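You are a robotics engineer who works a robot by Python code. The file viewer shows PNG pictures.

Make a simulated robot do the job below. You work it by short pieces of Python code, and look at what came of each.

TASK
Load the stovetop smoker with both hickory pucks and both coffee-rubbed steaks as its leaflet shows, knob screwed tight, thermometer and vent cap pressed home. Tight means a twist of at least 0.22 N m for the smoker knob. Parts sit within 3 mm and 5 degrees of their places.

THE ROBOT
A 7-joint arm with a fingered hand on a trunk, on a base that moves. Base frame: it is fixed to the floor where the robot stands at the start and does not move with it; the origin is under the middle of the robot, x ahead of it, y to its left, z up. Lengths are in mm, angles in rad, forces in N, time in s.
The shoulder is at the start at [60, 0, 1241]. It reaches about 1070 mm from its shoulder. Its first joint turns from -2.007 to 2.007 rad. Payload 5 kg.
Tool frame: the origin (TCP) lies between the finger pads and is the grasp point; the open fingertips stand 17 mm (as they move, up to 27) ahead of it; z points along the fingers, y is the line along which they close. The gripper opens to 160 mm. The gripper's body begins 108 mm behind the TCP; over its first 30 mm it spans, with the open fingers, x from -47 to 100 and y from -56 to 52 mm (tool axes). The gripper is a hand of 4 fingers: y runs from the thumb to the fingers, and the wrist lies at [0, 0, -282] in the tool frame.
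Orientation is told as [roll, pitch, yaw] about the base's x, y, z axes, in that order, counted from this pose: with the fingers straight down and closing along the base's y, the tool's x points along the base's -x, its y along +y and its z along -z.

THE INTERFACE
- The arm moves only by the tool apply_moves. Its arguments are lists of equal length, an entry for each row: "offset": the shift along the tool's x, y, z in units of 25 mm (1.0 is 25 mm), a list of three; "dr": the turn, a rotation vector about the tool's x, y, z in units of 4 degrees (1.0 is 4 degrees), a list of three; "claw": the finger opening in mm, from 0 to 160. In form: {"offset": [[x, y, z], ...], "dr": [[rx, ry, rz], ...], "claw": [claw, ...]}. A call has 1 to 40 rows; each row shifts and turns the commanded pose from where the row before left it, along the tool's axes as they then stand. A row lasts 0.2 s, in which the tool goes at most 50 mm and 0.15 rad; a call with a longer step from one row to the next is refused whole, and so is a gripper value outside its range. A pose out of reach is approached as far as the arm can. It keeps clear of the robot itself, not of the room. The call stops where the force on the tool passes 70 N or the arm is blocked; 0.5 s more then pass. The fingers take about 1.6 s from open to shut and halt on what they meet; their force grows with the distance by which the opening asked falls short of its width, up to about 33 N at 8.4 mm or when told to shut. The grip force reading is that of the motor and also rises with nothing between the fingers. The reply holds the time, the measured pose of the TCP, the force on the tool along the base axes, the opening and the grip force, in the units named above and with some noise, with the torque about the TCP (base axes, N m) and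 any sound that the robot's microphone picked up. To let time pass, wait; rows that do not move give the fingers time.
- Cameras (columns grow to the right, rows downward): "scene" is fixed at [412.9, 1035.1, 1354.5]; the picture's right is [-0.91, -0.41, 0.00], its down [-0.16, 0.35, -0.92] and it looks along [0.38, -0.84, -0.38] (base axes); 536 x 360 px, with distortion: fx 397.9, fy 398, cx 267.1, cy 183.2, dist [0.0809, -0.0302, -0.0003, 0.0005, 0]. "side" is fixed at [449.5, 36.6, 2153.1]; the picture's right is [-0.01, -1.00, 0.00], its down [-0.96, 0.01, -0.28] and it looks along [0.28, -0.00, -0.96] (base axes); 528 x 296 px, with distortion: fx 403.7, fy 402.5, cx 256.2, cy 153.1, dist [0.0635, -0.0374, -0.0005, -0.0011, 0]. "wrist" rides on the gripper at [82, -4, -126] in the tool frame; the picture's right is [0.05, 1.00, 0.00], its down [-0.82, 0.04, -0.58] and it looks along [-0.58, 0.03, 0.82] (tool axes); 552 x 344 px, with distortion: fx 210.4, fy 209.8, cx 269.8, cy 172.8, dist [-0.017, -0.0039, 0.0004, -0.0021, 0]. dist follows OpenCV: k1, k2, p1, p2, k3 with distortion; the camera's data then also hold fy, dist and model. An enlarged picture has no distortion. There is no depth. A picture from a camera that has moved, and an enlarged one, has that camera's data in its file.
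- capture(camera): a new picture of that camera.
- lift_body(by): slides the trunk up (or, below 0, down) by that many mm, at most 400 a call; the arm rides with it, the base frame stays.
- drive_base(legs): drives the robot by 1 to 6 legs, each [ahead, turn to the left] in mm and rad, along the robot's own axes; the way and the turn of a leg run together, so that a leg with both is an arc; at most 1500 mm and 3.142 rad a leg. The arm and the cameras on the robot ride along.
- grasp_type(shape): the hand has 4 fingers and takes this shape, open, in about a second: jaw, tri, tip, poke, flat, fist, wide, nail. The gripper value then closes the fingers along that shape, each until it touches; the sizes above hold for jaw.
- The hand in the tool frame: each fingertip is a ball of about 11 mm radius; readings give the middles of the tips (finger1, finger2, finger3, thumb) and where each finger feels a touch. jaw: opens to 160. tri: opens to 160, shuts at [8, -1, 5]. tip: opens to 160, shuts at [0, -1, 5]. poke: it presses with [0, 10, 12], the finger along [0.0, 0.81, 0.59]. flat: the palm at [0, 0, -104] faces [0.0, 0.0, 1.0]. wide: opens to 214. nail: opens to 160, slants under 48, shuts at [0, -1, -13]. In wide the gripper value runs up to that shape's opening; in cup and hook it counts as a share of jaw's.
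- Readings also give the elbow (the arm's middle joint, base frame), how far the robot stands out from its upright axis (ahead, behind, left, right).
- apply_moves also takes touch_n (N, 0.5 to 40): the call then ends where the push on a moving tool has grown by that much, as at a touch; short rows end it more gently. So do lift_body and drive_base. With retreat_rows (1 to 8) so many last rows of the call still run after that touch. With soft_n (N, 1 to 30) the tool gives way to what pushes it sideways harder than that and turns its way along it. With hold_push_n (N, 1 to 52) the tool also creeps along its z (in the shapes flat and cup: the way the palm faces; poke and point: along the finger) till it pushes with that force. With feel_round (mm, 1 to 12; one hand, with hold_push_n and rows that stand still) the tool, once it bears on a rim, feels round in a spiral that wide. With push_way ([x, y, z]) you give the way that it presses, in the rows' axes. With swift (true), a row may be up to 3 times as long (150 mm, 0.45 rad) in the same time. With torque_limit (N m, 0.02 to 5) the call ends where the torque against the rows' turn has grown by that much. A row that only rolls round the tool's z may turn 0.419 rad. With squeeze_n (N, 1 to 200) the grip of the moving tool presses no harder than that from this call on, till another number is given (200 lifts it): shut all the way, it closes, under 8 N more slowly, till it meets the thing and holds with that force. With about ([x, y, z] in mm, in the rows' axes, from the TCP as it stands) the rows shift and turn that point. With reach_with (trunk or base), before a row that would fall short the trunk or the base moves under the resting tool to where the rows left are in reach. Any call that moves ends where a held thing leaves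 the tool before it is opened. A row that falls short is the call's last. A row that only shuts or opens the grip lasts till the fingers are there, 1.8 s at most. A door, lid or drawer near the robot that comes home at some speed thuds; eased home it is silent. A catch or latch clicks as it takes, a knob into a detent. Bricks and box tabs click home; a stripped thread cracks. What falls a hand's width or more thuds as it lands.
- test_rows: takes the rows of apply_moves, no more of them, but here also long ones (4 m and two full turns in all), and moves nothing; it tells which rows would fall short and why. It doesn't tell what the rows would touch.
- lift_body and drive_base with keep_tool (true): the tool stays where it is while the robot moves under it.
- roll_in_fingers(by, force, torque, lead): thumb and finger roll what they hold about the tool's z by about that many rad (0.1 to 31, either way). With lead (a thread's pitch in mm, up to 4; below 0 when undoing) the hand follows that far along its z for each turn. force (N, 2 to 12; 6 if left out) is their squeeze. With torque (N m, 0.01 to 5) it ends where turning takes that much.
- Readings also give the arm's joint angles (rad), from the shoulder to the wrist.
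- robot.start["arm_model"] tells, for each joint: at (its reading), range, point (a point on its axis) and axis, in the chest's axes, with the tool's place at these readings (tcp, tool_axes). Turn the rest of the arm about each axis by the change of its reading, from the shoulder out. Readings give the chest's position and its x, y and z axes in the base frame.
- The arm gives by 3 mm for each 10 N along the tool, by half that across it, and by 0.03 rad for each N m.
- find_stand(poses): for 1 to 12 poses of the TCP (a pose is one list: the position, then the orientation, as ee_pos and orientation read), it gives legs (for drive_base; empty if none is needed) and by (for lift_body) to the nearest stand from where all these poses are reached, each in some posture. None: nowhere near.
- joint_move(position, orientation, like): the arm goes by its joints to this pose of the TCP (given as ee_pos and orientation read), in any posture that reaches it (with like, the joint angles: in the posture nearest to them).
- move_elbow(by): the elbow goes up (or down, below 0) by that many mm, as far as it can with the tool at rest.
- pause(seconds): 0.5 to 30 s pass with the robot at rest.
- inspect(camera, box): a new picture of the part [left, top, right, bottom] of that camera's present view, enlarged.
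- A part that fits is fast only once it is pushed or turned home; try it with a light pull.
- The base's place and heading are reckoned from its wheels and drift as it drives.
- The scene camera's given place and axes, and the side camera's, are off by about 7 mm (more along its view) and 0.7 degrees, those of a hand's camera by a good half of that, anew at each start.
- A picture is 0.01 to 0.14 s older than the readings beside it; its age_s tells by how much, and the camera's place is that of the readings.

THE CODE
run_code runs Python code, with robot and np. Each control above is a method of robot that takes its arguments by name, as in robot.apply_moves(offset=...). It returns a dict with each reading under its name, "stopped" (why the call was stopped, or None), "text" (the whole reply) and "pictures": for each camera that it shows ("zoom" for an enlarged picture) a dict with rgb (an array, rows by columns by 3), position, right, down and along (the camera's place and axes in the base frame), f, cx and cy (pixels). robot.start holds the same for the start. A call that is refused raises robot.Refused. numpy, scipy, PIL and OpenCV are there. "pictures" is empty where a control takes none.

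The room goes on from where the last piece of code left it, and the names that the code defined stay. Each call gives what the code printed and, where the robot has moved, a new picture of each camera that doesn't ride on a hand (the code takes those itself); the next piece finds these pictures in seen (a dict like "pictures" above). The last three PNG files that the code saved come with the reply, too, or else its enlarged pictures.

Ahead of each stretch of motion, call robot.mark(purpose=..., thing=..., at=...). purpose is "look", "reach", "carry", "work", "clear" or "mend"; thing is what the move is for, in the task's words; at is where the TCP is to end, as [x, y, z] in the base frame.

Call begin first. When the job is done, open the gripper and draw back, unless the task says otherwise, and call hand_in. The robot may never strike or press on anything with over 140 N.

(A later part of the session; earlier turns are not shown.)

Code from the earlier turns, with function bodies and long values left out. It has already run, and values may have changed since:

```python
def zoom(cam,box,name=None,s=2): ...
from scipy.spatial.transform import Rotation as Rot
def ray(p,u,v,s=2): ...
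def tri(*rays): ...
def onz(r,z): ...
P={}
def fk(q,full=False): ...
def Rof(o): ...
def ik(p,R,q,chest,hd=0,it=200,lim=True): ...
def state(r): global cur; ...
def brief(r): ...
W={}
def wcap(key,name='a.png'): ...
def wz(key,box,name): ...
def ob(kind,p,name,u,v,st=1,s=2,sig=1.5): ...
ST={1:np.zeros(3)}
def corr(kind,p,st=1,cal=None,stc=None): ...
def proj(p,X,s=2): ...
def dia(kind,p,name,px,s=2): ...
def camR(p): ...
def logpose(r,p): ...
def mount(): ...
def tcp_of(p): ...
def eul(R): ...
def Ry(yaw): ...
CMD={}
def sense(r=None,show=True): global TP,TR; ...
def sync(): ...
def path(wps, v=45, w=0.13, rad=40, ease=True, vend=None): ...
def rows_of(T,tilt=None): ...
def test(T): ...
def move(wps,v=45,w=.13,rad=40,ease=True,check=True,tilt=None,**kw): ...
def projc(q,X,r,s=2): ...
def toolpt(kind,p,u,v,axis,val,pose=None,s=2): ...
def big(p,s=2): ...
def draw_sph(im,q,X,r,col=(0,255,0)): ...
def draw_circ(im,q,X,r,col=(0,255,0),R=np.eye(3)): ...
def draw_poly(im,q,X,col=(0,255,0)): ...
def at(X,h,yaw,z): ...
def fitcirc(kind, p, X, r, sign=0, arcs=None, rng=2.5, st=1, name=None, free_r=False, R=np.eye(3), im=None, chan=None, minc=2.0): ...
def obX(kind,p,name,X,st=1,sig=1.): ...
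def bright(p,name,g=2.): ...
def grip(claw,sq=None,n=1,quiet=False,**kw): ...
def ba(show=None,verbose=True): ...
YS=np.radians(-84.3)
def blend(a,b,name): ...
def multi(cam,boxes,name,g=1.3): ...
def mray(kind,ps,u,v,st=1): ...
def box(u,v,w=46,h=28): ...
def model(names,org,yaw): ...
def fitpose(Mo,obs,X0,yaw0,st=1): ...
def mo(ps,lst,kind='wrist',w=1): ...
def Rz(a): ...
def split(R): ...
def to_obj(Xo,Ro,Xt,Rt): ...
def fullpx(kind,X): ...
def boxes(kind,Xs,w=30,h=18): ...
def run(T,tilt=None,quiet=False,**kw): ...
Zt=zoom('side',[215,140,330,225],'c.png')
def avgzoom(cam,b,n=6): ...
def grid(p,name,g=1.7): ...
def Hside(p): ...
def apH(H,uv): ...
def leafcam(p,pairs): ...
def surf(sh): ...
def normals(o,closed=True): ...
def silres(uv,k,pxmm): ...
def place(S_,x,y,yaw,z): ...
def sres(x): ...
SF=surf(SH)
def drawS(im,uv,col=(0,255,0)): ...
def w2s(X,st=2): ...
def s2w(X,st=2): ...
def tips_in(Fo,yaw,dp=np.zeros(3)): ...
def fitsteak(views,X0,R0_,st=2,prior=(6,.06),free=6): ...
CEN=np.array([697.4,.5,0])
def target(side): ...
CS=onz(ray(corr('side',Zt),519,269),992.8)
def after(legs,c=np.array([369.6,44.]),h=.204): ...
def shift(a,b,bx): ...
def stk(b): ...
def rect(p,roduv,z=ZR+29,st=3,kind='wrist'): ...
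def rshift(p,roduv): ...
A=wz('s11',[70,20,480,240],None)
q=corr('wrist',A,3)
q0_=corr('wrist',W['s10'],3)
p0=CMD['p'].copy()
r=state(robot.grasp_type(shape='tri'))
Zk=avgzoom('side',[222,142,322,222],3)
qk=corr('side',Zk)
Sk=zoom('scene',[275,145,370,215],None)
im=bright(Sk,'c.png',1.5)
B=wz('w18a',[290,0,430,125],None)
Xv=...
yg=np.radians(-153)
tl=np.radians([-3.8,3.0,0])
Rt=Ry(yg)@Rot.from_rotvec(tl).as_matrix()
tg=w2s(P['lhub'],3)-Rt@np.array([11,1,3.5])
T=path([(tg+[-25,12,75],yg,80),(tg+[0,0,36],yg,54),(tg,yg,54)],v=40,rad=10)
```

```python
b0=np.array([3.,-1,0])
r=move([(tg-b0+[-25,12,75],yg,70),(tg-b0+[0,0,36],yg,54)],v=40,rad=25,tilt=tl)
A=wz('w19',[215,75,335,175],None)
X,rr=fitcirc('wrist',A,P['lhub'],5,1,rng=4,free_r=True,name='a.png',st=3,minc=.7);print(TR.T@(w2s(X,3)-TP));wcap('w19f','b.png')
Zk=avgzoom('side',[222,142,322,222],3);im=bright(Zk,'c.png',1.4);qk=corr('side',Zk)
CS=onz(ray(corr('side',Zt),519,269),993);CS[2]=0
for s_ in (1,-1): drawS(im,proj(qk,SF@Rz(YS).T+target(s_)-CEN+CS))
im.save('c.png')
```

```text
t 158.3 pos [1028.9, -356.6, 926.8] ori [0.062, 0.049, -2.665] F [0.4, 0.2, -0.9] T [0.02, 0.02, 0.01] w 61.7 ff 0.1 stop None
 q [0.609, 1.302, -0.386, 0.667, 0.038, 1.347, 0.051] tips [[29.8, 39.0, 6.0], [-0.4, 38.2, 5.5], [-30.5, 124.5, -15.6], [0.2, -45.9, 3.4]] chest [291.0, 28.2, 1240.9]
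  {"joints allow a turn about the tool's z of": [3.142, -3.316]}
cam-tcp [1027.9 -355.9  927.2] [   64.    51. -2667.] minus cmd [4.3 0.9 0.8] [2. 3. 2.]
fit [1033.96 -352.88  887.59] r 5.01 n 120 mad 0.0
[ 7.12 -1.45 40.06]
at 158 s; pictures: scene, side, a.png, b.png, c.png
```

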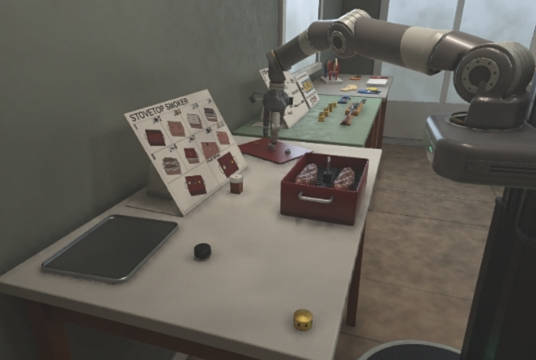

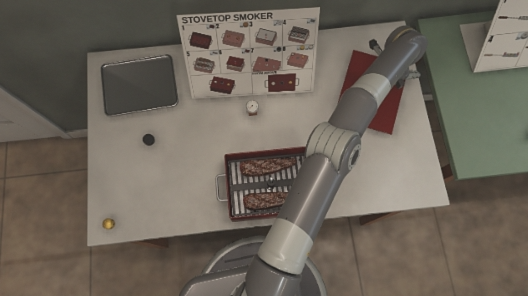

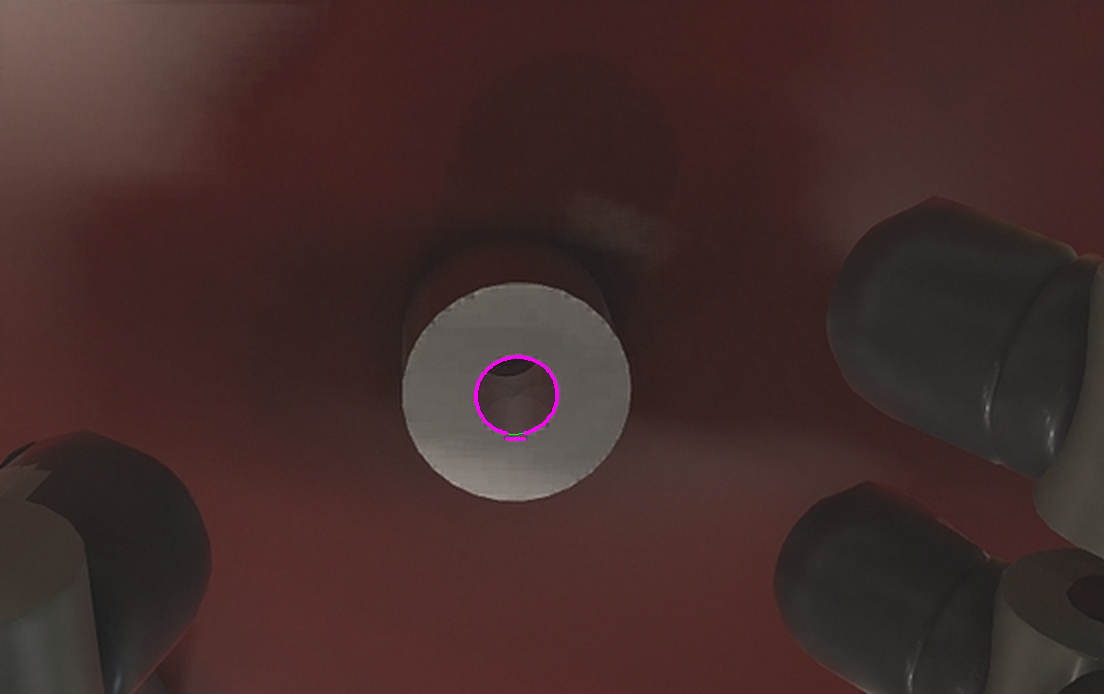

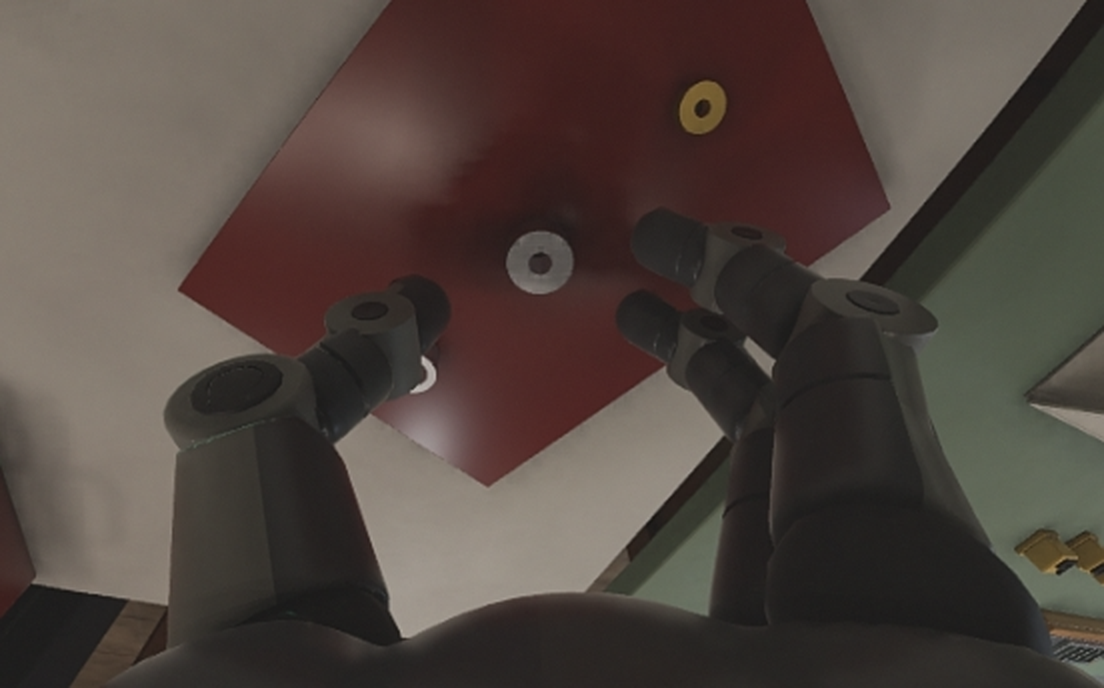

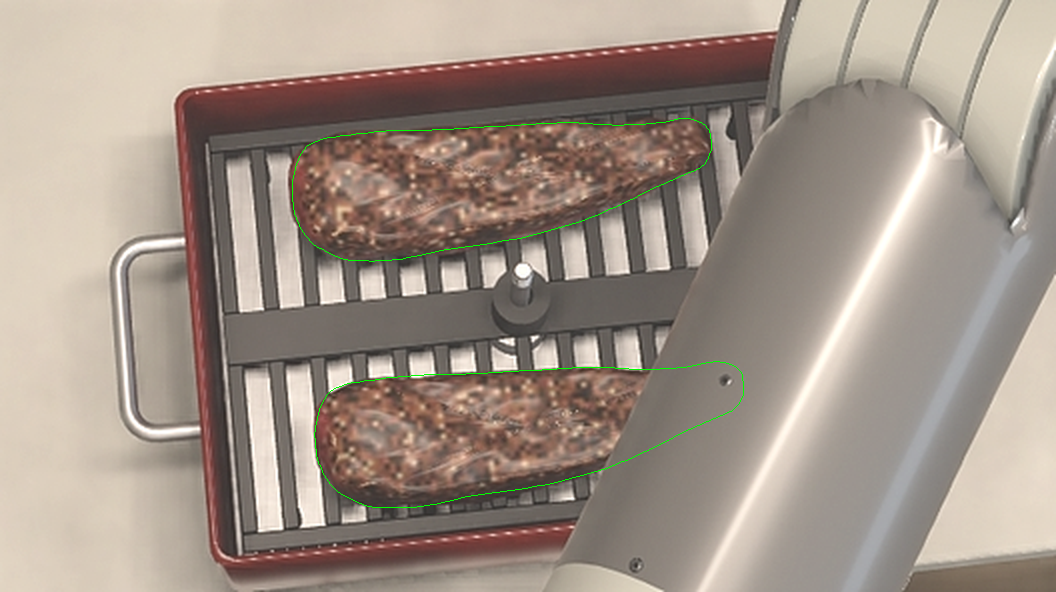

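```python
r=wcap('w20','a.png'); print(r['text'])
```

```text
taken
at 158 s; pictures: a.png
```

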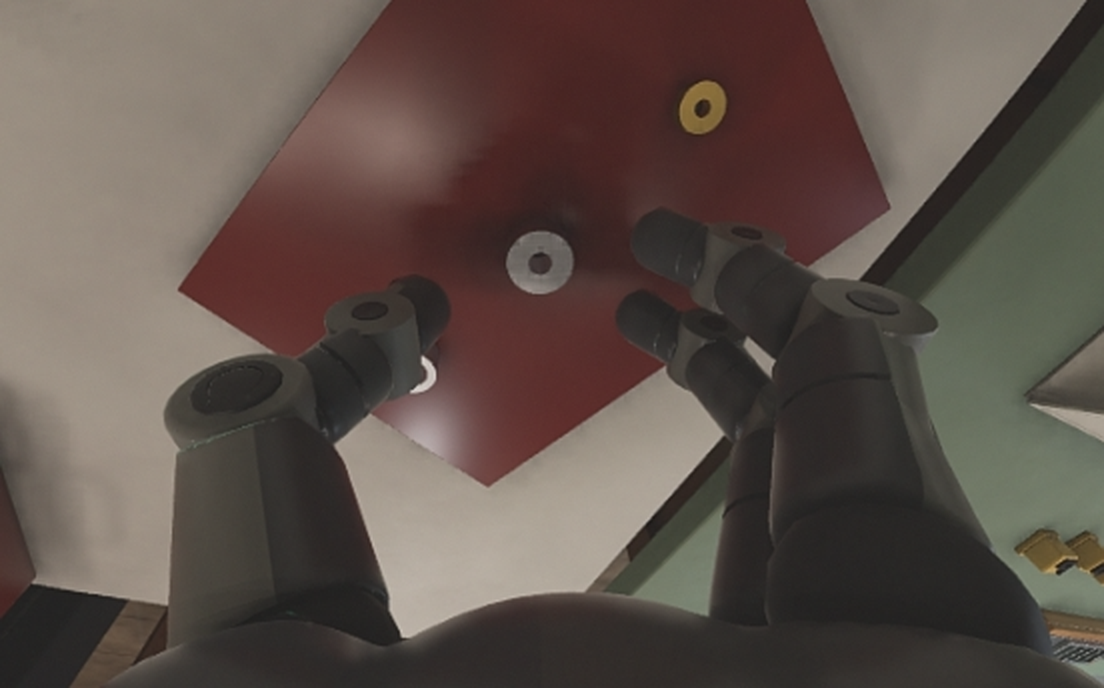

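```python
sense(show=False)
d=w2s(X,3)-(TP+TR@np.array([11,1,3.5]));print(d)
r=move([(CMD['p']+d,None,44)],v=15)
r=grip(0,22,n=10)
wcap('w21','a.png')
```

```text
[ -1.8   -0.91 -36.78]
t 160.1 pos [1026.1, -356.7, 892.2] ori [0.065, 0.048, -2.667] F [-0.2, 0.7, 4.2] T [0.12, 0.08, -0.01] w 45.2 ff 0.0 stop None
 q [0.616, 1.351, -0.375, 0.658, 0.058, 1.295, 0.068] tips [[30.3, 31.7, 5.3], [0.3, 32.1, 5.8], [-30.1, 121.6, -11.4], [-0.1, -35.2, 3.8]] chest [289.9, 27.7, 1240.2]
  {'touch': [None, None, None, [-7.9, -39.7, 18.0]], "joints allow a turn about the tool's z of": [3.142, -3.316]}
cam-tcp [1025.2 -357.6  891.8] [   64.    52. -2669.] minus cmd [3.4 0.1 2.1] [2. 2. 0.]
t 163.4 pos [1026.5, -357.8, 891.4] ori [0.067, 0.051, -2.671] F [-0.8, 1.6, 1.4] T [0.04, 0.02, -0.1] w 15.0 ff 21.7 stop None
 q [0.614, 1.349, -0.375, 0.663, 0.059, 1.286, 0.073] tips [[30.0, 7.7, 5.2], [0.5, 19.8, 4.7], [-29.9, 101.8, 2.1], [0.3, -20.1, 2.7]] chest [290.1, 27.7, 1240.1]
  {'mean force': [-0.61, 0.93, 2.98], 'touch': [[22.8, 3.7, 5.3], [3.6, 13.2, 5.4], None, [3.1, -11.6, 5.6]], "joints allow a turn about the tool's z of": [3.142, -3.316]}
cam-tcp [1026.5 -357.4  891.5] [   68.    50. -2671.] minus cmd [4.7 0.3 1.9] [-2.  1. -3.]
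at 163 s; pictures: scene, side, a.png
```

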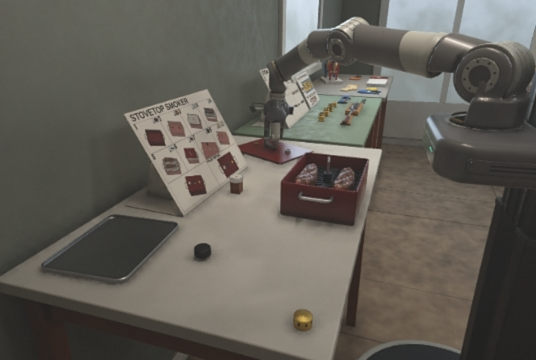

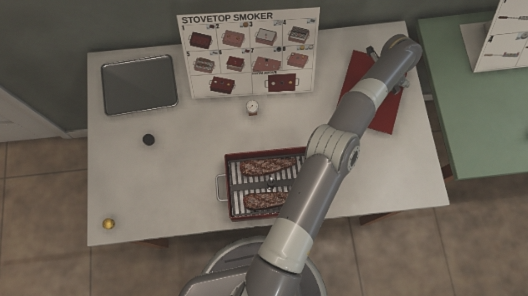

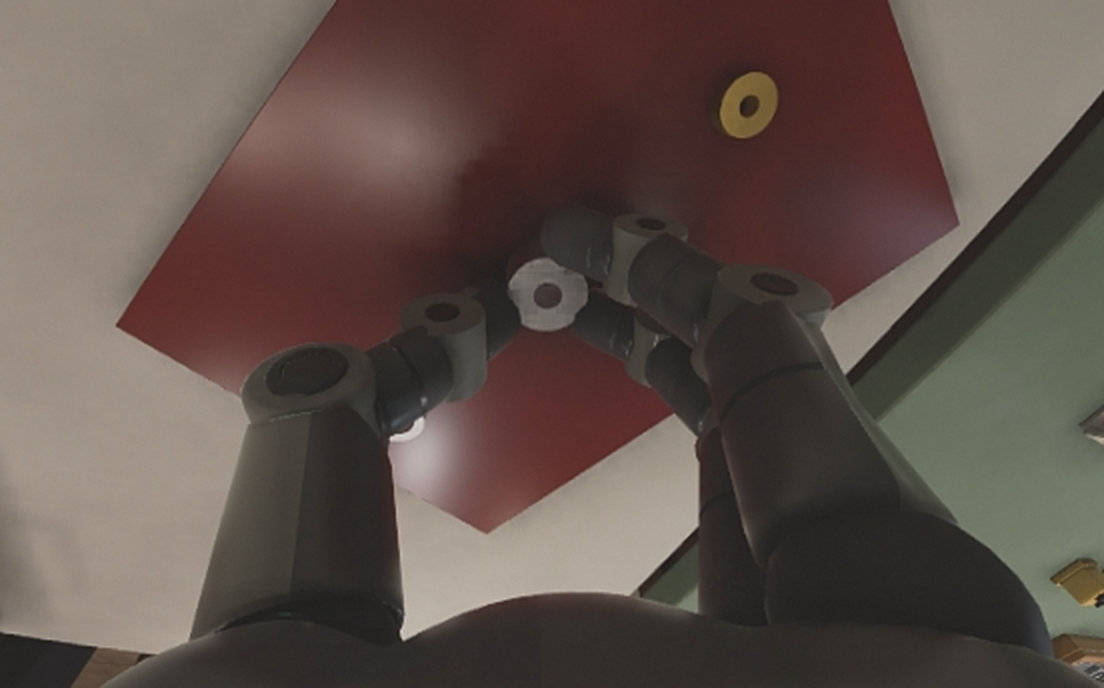

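```python
ML={'l1':np.array([134,-99,-20.8]),'l2':np.array([-134,-99,-20.8]),'l3':np.array([-134,99,-20.8]),'l4':np.array([134,99,-20.8]),'hub':np.zeros(3),'brass':np.array([84.7,0,-11.8]),'vent':np.array([-85,0,-3.9])}
ob_=lambda key,l:[('wrist',W[key],u,v,2,n,1) for n,u,v in l]
Xl,Rl=fitpose(ML,ob_('w21',[('l3',118,325),('l2',487,533),('l1',958,224),('brass',749,104),('hub',547,294)]),X,np.radians(-18.1),st=3)
print(TR.T@(w2s(Xl,3)-TP))
robot.mark(purpose='carry',thing='lid',at=[697,0,982])
r=move([(CMD['p']+[-4,0,45],None,0)],v=14)
wcap('w22','a.png')
```

```text
pos [1035.61 -352.6   889.54] tilt x,y deg [-0.18  0.06] yaw -18.24 res [ 0.  -0.1 -0.2  0.1  0.  -0.4 -0.   0.3  0.2  0.3]
[12.55  0.68  2.68]
t 165.0 pos [1021.4, -357.4, 934.9] ori [0.071, 0.049, -2.668] F [0.3, 0.2, -6.9] T [-0.06, 0.05, -0.01] w 14.4 ff 21.8 stop None
 q [0.602, 1.258, -0.382, 0.731, 0.04, 1.318, 0.049] tips [[30.3, 6.6, 4.8], [-0.6, 20.1, 7.0], [-29.5, 98.5, 4.1], [0.3, -20.1, 2.7]] chest [292.0, 26.0, 1240.8]
  {'touch': [[22.8, 4.5, 4.8], [5.4, 14.4, 4.9], None, [4.5, -10.9, 4.1]], "joints allow a turn about the tool's z of": [3.142, -3.316]}
cam-tcp [1023.1 -356.8  934.3] [   69.    49. -2666.] minus cmd [ 5.3  0.9 -0.3] [-4.  1.  2.]
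at 165 s; pictures: scene, side, a.png
```

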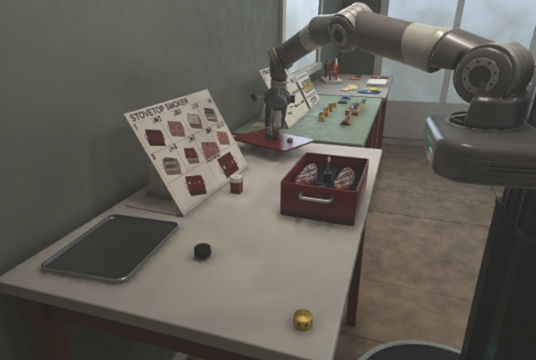

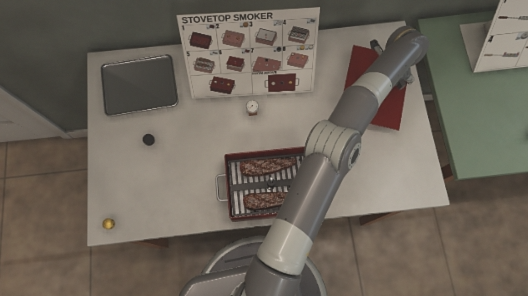

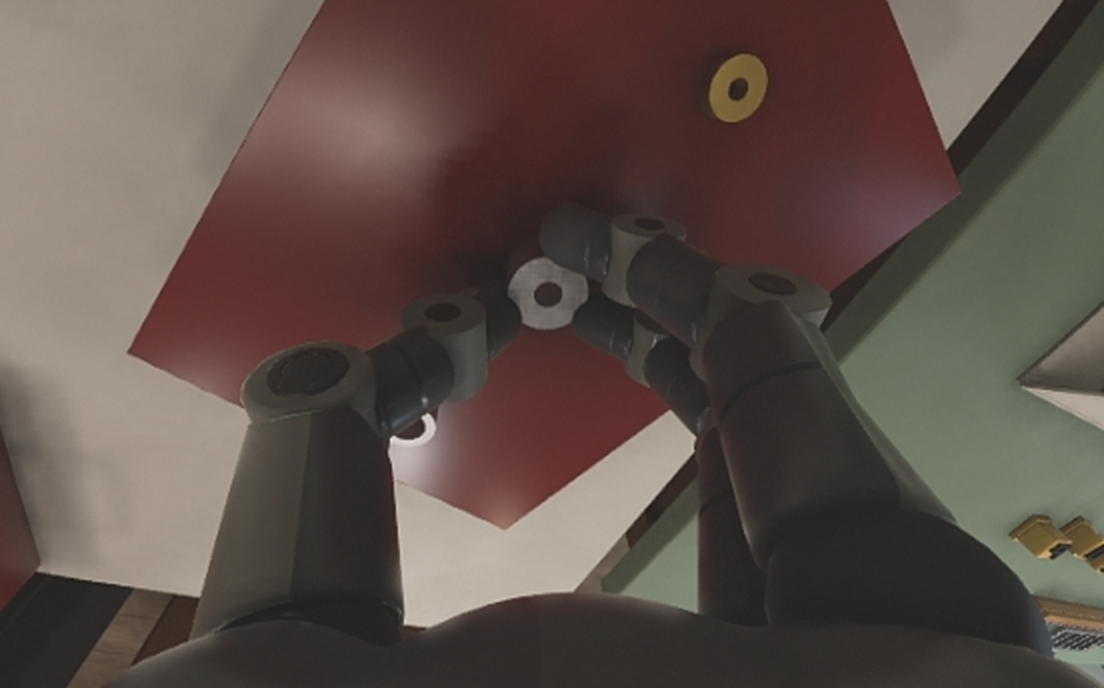

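```python
Xl,Rl=fitpose(ML,ob_('w22',[('l3',128,352),('l2',506,529),('l1',960,191),('brass',738,89),('hub',547,294)]),X+[0,0,45],np.radians(-14),st=3)
print(TR.T@(w2s(Xl,3)-TP), ST[3])
Rs=Rz(-ST[3][2]/1000)
tgt=np.array([697.7,0.5,1040.])
p,yaw,tilt=to_obj(w2s(Xl,3),Rs@Rl,w2s(tgt,3),Rs@Rz(np.radians(95.7)))
print(p,np.degrees(yaw),np.degrees(tilt))
wps=[(np.array([985,-345,1010.]),CMD['yaw']+0.12,0),(np.array([830,-270,1075.]),CMD['yaw']+0.9,0),(p+[10,-25,25],yaw-0.05,0),(p,yaw,0)]
T=path(wps,v=32,w=.1,rad=60);print(len(T));test(T)
```

```text
pos [1032.32 -351.94  932.14] tilt x,y deg [ 1.5  -0.19] yaw -14.05 res [ 0.3  0.2 -0.7  0.  -0.1 -0.1  0.2 -0.4  0.2  0.2]
[12.63  0.74  2.87] [-1.79  0.54 -2.15]
[ 702.83  -10.38 1042.69] -43.09080940832783 [-5.06  2.14  0.09]
23
23 rows every row is in reach
fingertips at the last pose, as now bent (base frame): [[688.0, 15.0, 1039.0], [719.0, 4.0, 1037.0], [794.0, 41.0, 1043.0], [692.0, -25.0, 1038.0]]
at 165 s; pictures: scene, side
```

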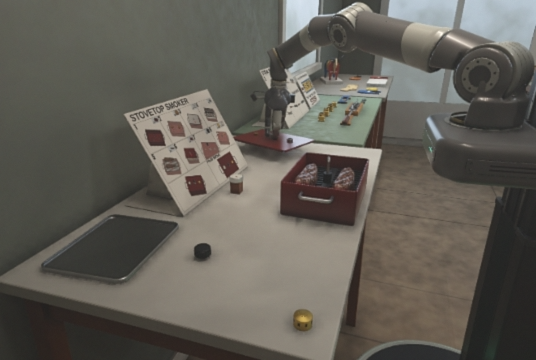

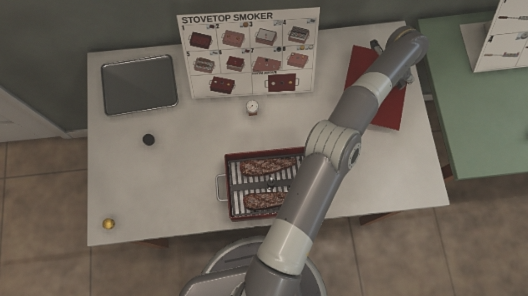

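```python
r=run(T,tilt=tilt)
wcap('w23','a.png')
cs=[tgt+Rz(np.radians(95.7))@ML[k] for k in ['l1','l2','l3','l4']]
psS=multi('side',boxes('side',cs),'b.png',1.5)
psC=multi('scene',boxes('scene',cs),'c.png',1.5)
```

```text
t 170.0 pos [705.3, -10.5, 1041.5] ori [0.084, 0.033, -0.753] F [0.4, 0.0, -6.1] T [-0.07, -0.08, 0.0] w 13.9 ff 22.1 stop None
 q [0.511, 0.138, 0.103, 2.382, -0.052, 0.709, -1.312] tips [[29.5, 7.4, 6.2], [-0.6, 20.1, 7.0], [-30.3, 95.0, 4.7], [-0.7, -19.3, 2.8]] chest [291.6, 26.4, 1240.8]
  {'touch': [[24.0, 3.7, 5.4], [5.7, 14.2, 4.9], None, [5.2, -11.4, 3.8]], "joints allow a turn about the tool's z of": [4.538, -1.745]}
cam-tcp [ 704.9  -10.2 1042.5] [  84.   33. -755.] minus cmd [ 2.1  0.2 -0.2] [-6. -1. -2.]
at 170 s; pictures: scene, side, a.png, b.png, c.png
```

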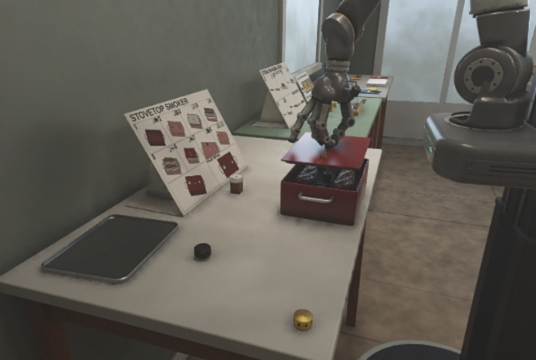

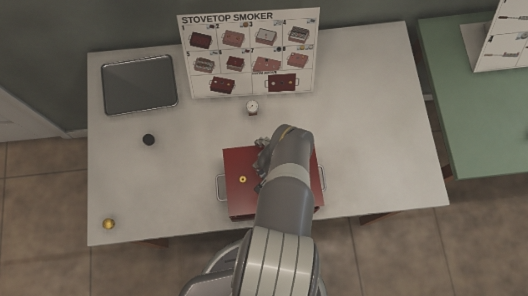

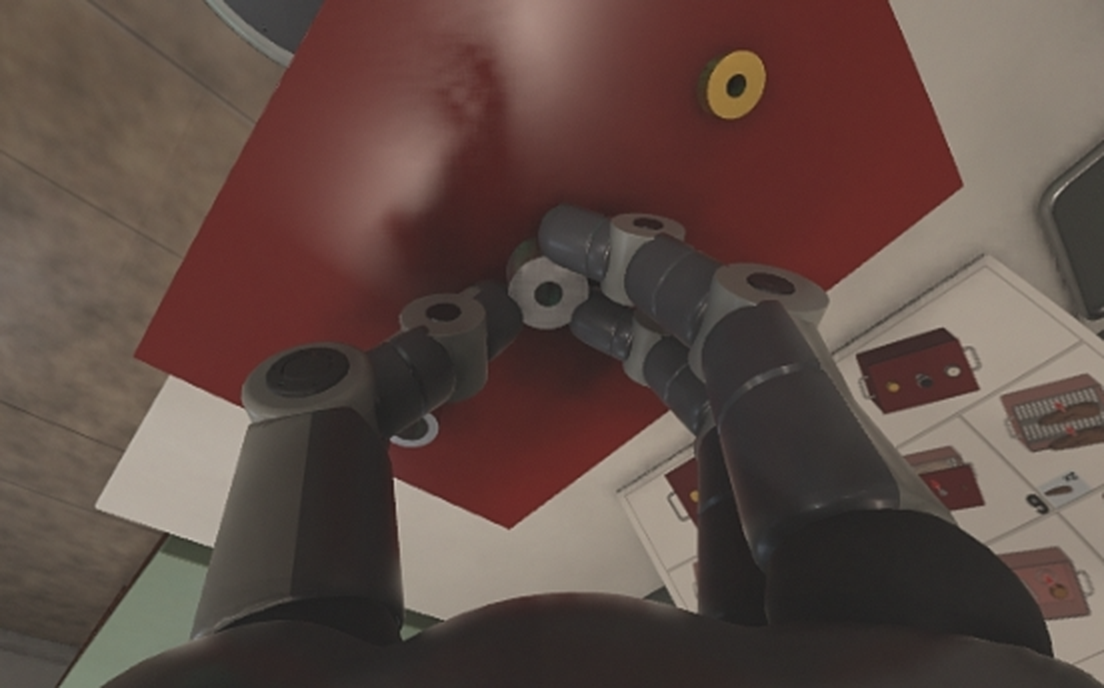

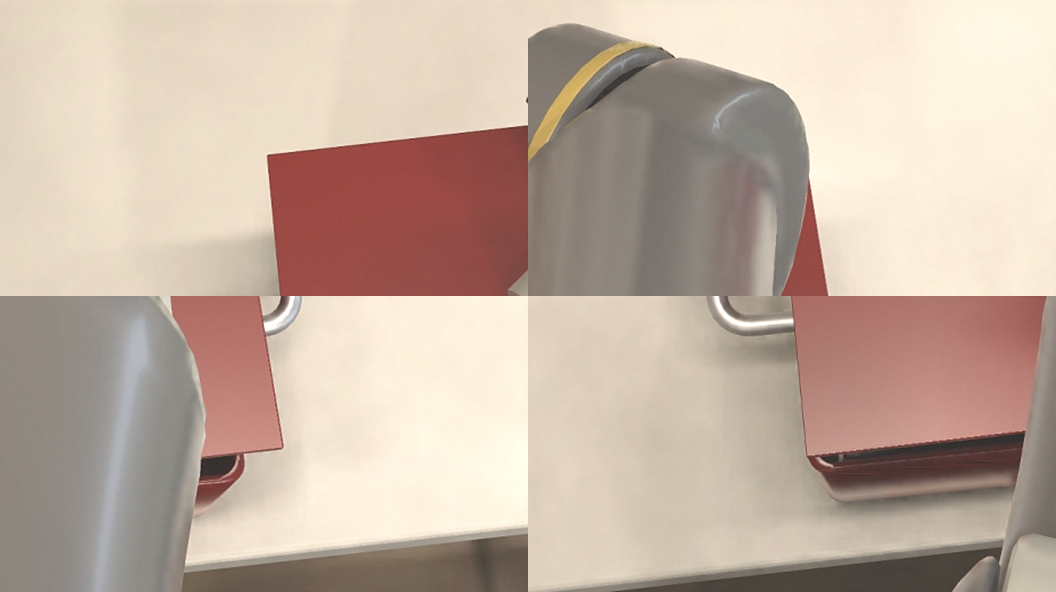

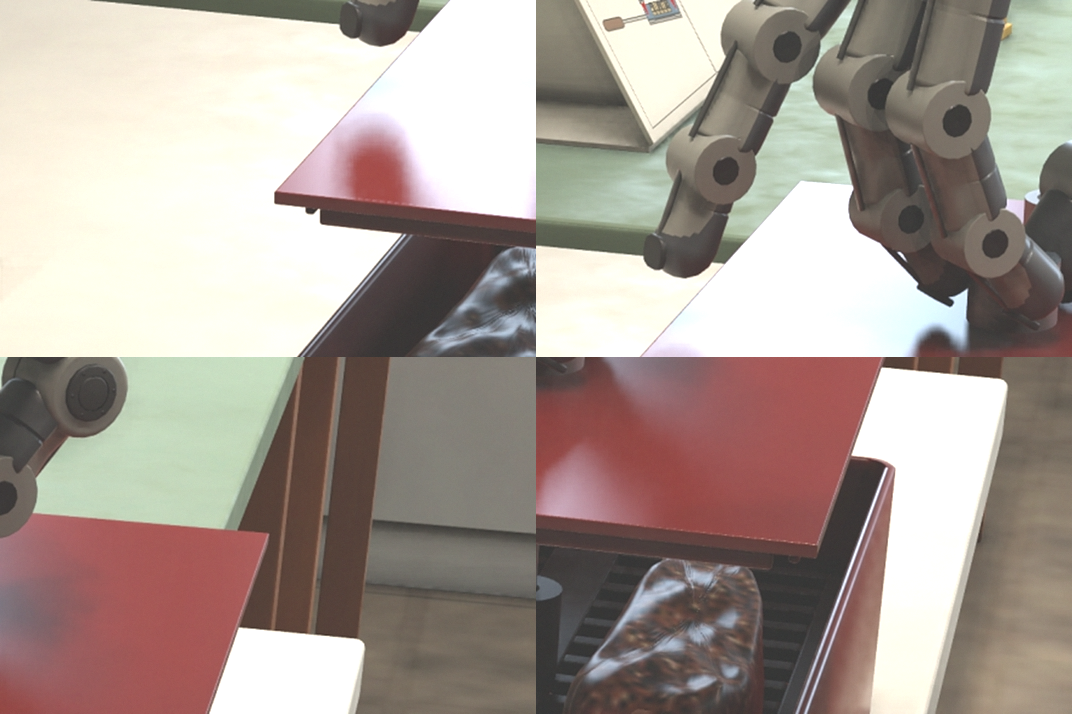

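```python
ow=ob_('w23',[('l3',134,355),('l2',510,529),('l1',963,185),('brass',736,85),('hub',547,294)])
Xw,Rw=fitpose(ML,ow,tgt,np.radians(95.7),st=3)
of=mo(psS,[('l1',267.5,155),('l3',283,447.5),('l4',807,456)],'side')+mo(psC,[('l1',275,192),('l2',800,181),('l3',268,533),('l4',817,545)],'scene')
Xf,Rf=fitpose(ML,of,tgt,np.radians(95.7),st=3)
u,v=fullpx('scene',np.array([697.7,0.5,1000.]))
p=avgzoom('scene',[int(u-30),int(v-20),int(u+30),int(v+20)],4);im=bright(p,'a.png',2.2)
for k,z_ in [('bFL',0),('bNL',0),('bFR',0),('bNR',0)]: print(k,P[k])
print(np.mean([P[k] for k in ['bFL','bNL','bFR','bNR']],0))
```

```text
pos [ 694.43   -0.09 1039.76] tilt x,y deg [-0.26 -0.08] yaw 96.23 res [ 0.3  0.3 -0.7  0.   0.  -0.1  0.1 -0.2  0.2 -0.1]
pos [ 698.     -1.24 1038.34] tilt x,y deg [-0.65  0.15] yaw 96.42 res [ 0.6  1.2 -1.8 -0.9  0.4 -0.9  1.7 -0.2  1.2 -0.1 -0.9 -0.1 -0.9 -0.2]
bFL [781.95 141.62 953.81]
bNL [586.64 122.34 953.6 ]
bFR [ 807.9  -122.26  953.71]
bNR [ 612.83 -143.11  953.71]
[697.33  -0.35 953.71]
at 170 s; pictures: a.png
```

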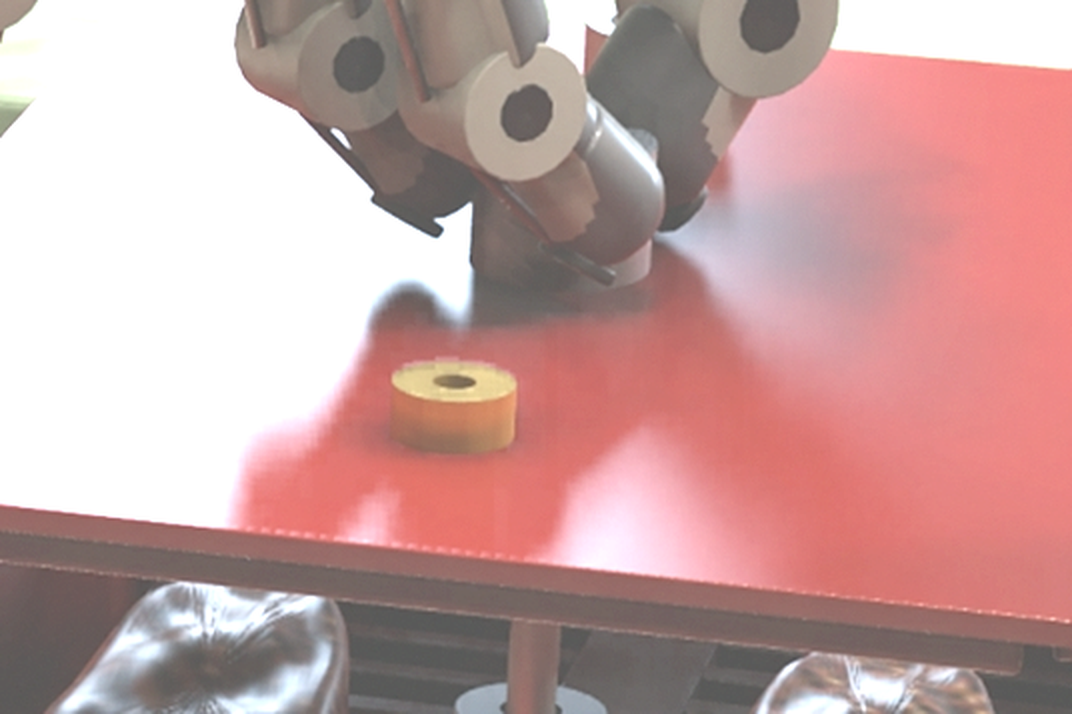

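```python
pS=p
for a,b in [(134,99),(135,100),(135.5,100.5)]:
    M2=dict(ML);
    for k,(sa,sb) in {'l1':(1,-1),'l2':(-1,-1),'l3':(-1,1),'l4':(1,1)}.items(): M2[k]=np.array([sa*a,sb*b,-20.8])
    Xf,Rf=fitpose(M2,of,tgt,np.radians(95.7),st=3)
    fitpose(M2,ow,tgt,np.radians(95.7),st=3)
q=corr('scene',pS)
def lat(u,v,Xg):
    o,d=ray(q,u,v,2);t=(Xg-o)@d;Y=o+d*t;n=np.cross(d,[0,0,1]);n/=np.linalg.norm(n);return (Y-Xg)@n,Y[2],n
print('rod',lat(534.5,650,np.array([697.7,.5,950])), lat(510,650,np.array([697.7,.5,950]))[0],lat(559,650,np.array([697.7,.5,950]))[0])
print('hub',lat(472,260,np.array([697.7,.5,1020])),lat(650.5,268,np.array([697.7,.5,1020])))
im=bright(pS,'a.png',1.3)
draw_circ(im,q,Xf+Rf@[0,0,-20.8],14);draw_circ(im,q,Xf+Rf@ML['brass'],9.5);draw_poly(im,q,[[697.7,.5,935],[697.7,.5,1040]],(0,255,255));im.save('a.png')
```

```text
pos [ 698.     -1.24 1038.34] tilt x,y deg [-0.65  0.15] yaw 96.42 res [ 0.6  1.2 -1.8 -0.9  0.4 -0.9  1.7 -0.2  1.2 -0.1 -0.9 -0.1 -0.9 -0.2]
pos [ 694.43   -0.09 1039.76] tilt x,y deg [-0.26 -0.08] yaw 96.23 res [ 0.3  0.3 -0.7  0.   0.  -0.1  0.1 -0.2  0.2 -0.1]
pos [ 698.37   -1.78 1038.04] tilt x,y deg [-0.55  0.23] yaw 96.43 res [ 0.1  0.1 -0.2 -0.3 -0.  -0.1  0.4 -0.   0.2  0.  -0.1 -0.  -0.1  0. ]
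pos [ 694.93   -0.08 1038.6 ] tilt x,y deg [-0.3  -0.02] yaw 96.24 res [-0.   0.1 -0.2 -0.1  0.2 -0.1 -0.3  0.3  0.4 -0.3]
pos [ 698.56   -2.04 1037.89] tilt x,y deg [-0.51  0.27] yaw 96.43 res [-0.2 -0.5  0.6  0.  -0.2  0.3 -0.3  0.  -0.2  0.1  0.3  0.   0.2  0.1]
pos [ 695.18   -0.07 1038.02] tilt x,y deg [-0.32  0.01] yaw 96.24 res [-0.2 -0.   0.  -0.1  0.3 -0.1 -0.5  0.5  0.5 -0.4]
rod (np.float64(0.11082288645747407), np.float64(953.5238560957832), array([-0.96, -0.27,  0.  ])) -3.7458096505487823 3.962929779699179
hub (np.float64(-13.572175797537147), np.float64(1018.3434541610591), array([-0.96, -0.28,  0.  ])) (np.float64(13.981800130714246), np.float64(1018.5547055840545), array([-0.97, -0.26,  0.  ]))
at 170 s; pictures: a.png
```

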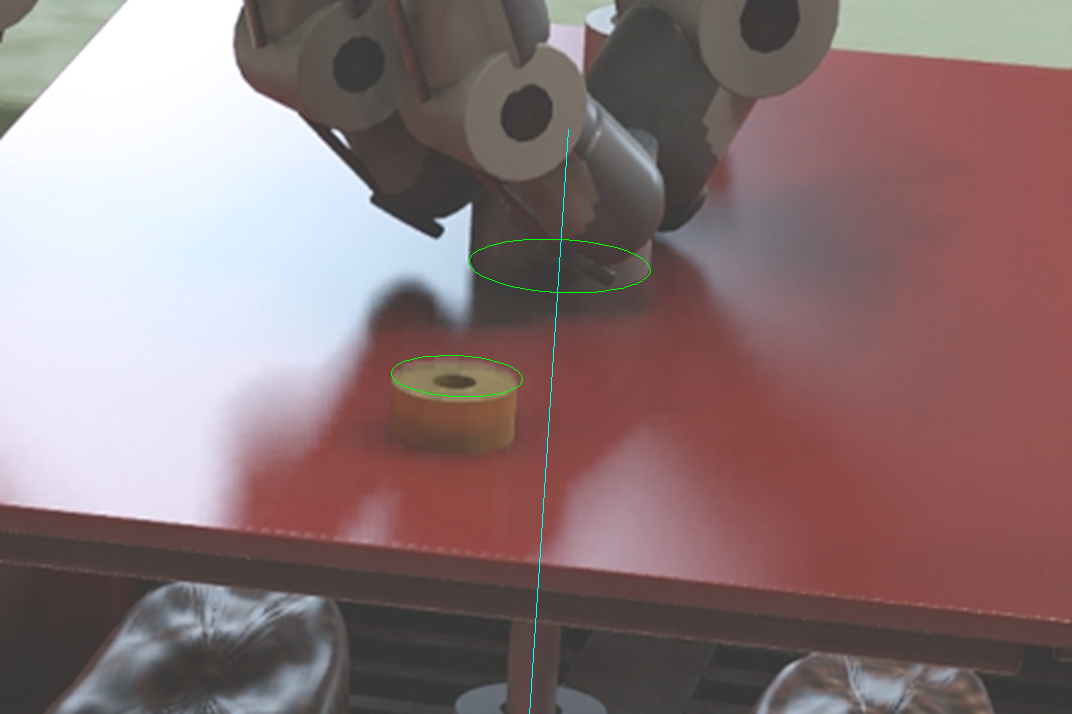

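```python
for k,(sa,sb) in {'l1':(1,-1),'l2':(-1,-1),'l3':(-1,1),'l4':(1,1)}.items(): ML[k]=np.array([sa*135,sb*100,-20.8])
Xf,Rf=fitpose(ML,of,tgt,np.radians(95.7),st=3)
p,yaw,tilt=to_obj(w2s(Xf,3),Rs@Rf,w2s([697.8,0.1,1024.],3),Rs@Rz(np.radians(95.7)))
print(p-CMD['p'],np.degrees(yaw),np.degrees(tilt))
r=move([(p,yaw,0)],v=7,tilt=tilt)
cs=[np.array([697.8,0.1,1024])+Rz(np.radians(95.7))@ML[k] for k in ['l1','l2','l3','l4']]
psS=multi('side',boxes('side',cs),'b.png',1.4)
psC=multi('scene',boxes('scene',cs),'c.png',1.2)
```

```text
pos [ 698.37   -1.78 1038.04] tilt x,y deg [-0.55  0.23] yaw 96.43 res [ 0.1  0.1 -0.2 -0.3 -0.  -0.1  0.4 -0.   0.2  0.  -0.1 -0.  -0.1  0. ]
[ -0.69   1.77 -14.1 ] -43.79761141395448 [-5.62  2.35  0.12]
t 171.2 pos [705.0, -9.1, 1028.1] ori [0.095, 0.035, -0.761] F [-0.6, 0.7, -6.5] T [-0.04, -0.04, -0.02] w 13.9 ff 22.3 stop None
 q [0.518, 0.168, 0.105, 2.395, -0.016, 0.654, -1.319] tips [[29.5, 7.4, 6.2], [-0.6, 20.1, 7.0], [-30.3, 95.0, 4.7], [-0.7, -19.3, 2.8]] chest [291.6, 26.4, 1240.8]
  {'touch': [[23.2, 4.0, 4.2], [5.4, 14.6, 4.6], None, [4.3, -11.3, 3.4]], "joints allow a turn about the tool's z of": [6.283, -2.618]}
cam-tcp [ 705.6   -9.1 1027.8] [  95.   36. -762.] minus cmd [ 3.5 -0.5 -0.8] [-6. -2.  3.]
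at 171 s; pictures: scene, side, b.png, c.png
```

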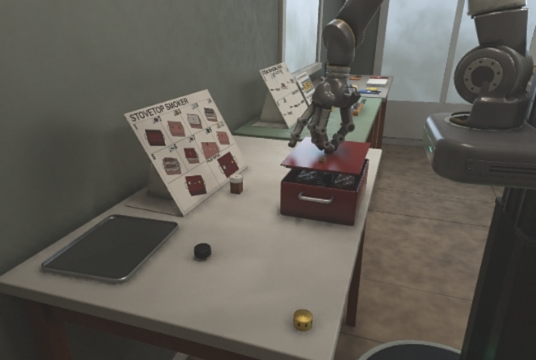

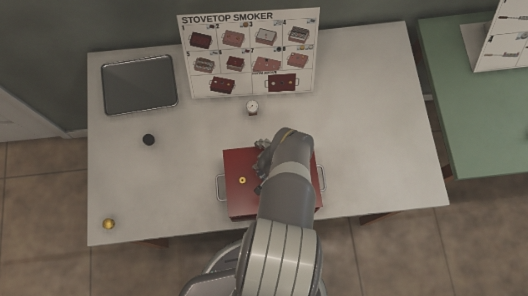

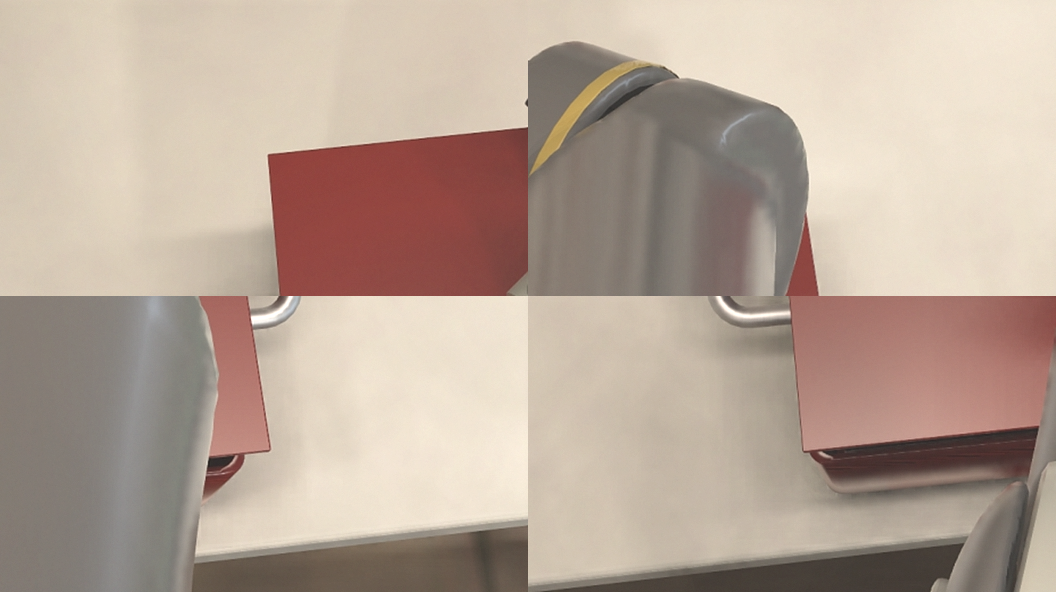

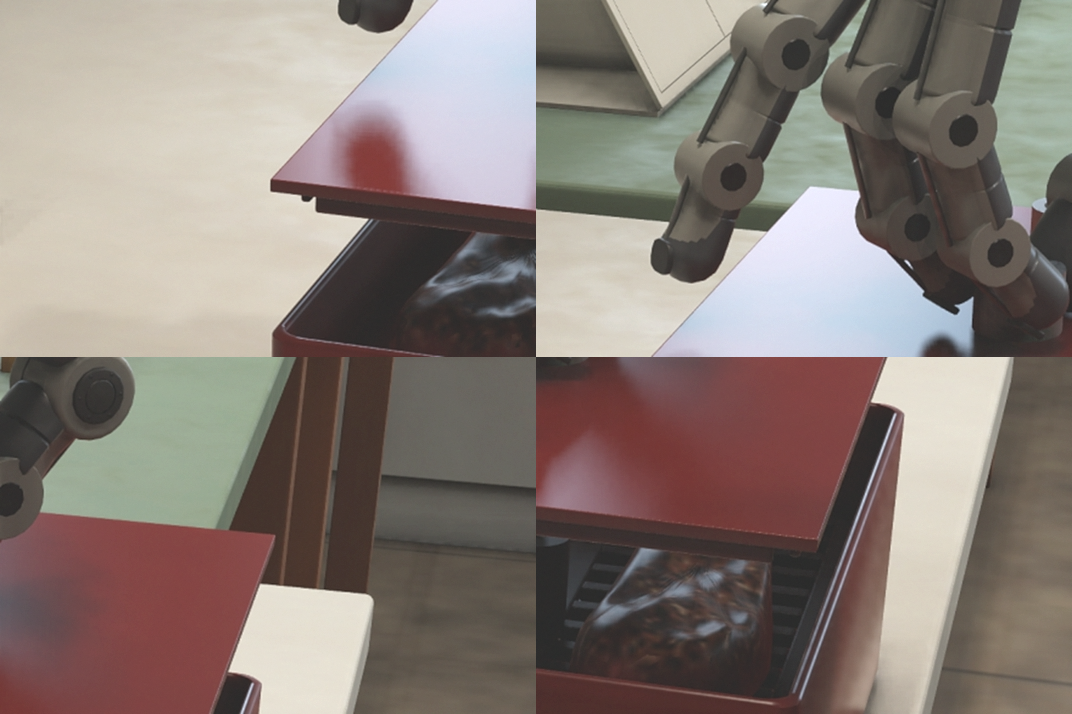

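```python
of=mo(psS,[('l1',268.5,154.5),('l3',270,450.5),('l4',803,451.5)],'side')+mo(psC,[('l1',271,179),('l2',808,186),('l3',275,535),('l4',818,540)],'scene')
Xf,Rf=fitpose(ML,of,tgt,np.radians(95.7),st=3)
```

```text
pos [ 697.91   -0.41 1024.12] tilt x,y deg [-0.07 -0.06] yaw 96.05 res [-0.2  0.2 -0.1 -0.5  0.1 -0.2  0.4 -0.   0.7  0.  -0.2  0.  -0.3 -0. ]
at 171 s; pictures: none, as the robot has not moved
```

```python
p,yaw,tilt=to_obj(w2s(Xf,3),Rs@Rf,w2s([697.8,0.0,1018.],3),Rs@Rz(np.radians(95.7)))
r=move([(p,yaw,0),(p+[0,0,-44],yaw,0)],v=4.5,rad=2,touch_n=4)
wcap('w24','a.png')
```

```text
t 174.4 pos [705.3, -8.7, 982.8] ori [0.094, 0.039, -0.766] F [-0.3, 1.2, -4.9] T [-0.06, -0.03, -0.01] w 13.9 ff 21.7 stop stopped in row 14: the force on the tool changed by as much as was asked; the commanded pose now lies on the row's line, as far along as the tool got
 q [0.52, 0.288, 0.108, 2.409, 0.038, 0.504, -1.297] tips [[29.5, 7.4, 6.2], [-0.6, 18.7, 5.8], [-30.3, 95.0, 4.7], [-0.7, -19.3, 2.8]] chest [291.6, 26.4, 1240.8]
  {'touch': [[24.6, 3.5, 5.0], [4.4, 14.1, 4.6], None, [5.4, -10.7, 3.8]], "joints allow a turn about the tool's z of": [6.283, -2.618], 'stopped in row 14': "the force on the tool changed by as much as was asked; the commanded pose now lies on the row's line, as far along as the tool got"}
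cam-tcp [703.8  -8.2 982.8] [  93.   40. -766.] minus cmd [1.9 0.  4.3] [-4.  2.  5.]
at 174 s; pictures: scene, side, a.png
```

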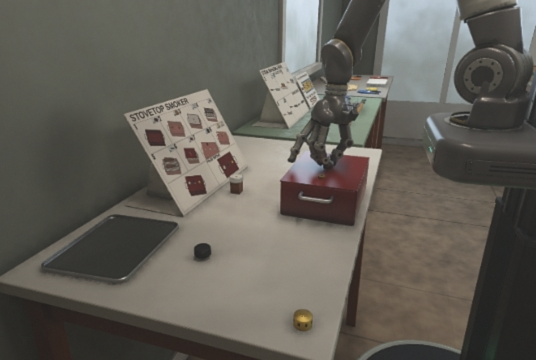

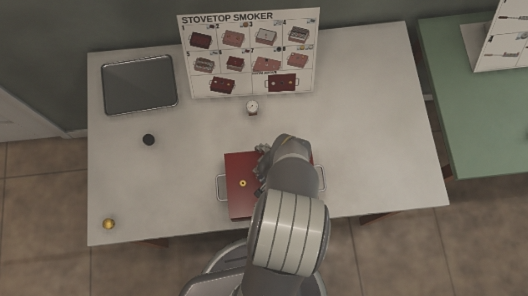

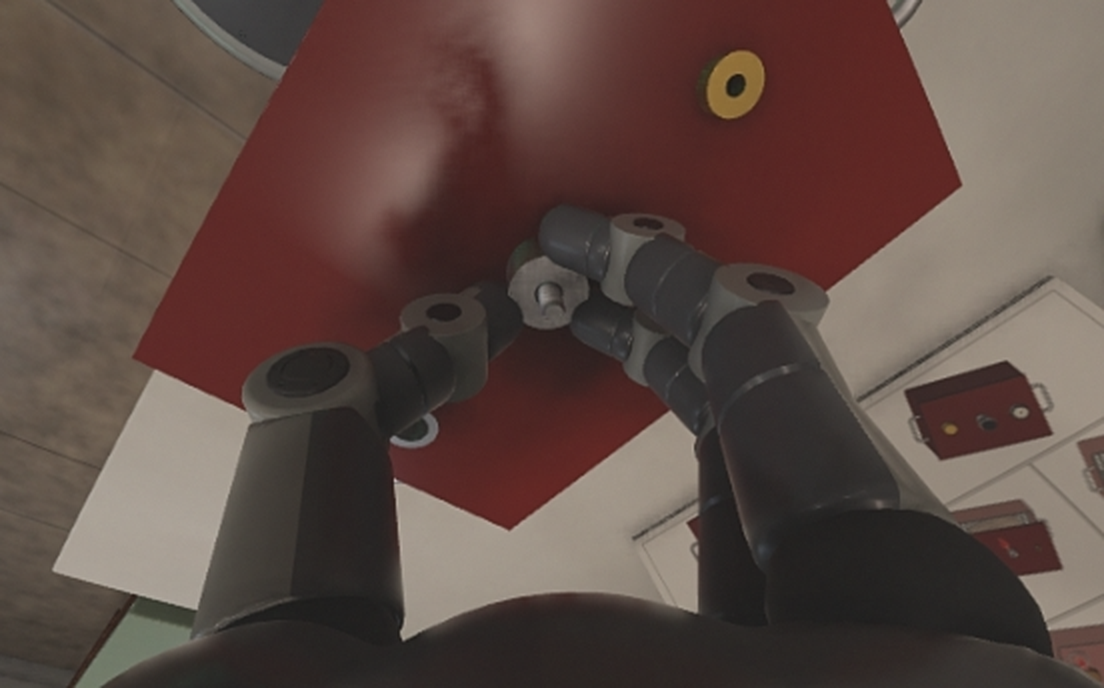

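```python
print(CMD['p'])
cs=[np.array([697.8,0.1,978])+Rz(np.radians(95.7))@ML[k] for k in ['l1','l2','l3','l4']]
psS=multi('side',boxes('side',cs),'b.png',1.4)
psC=multi('scene',boxes('scene',cs),'c.png',1.6)
```

```text
[701.98  -8.24 982.78]
at 174 s; pictures: b.png, c.png
```

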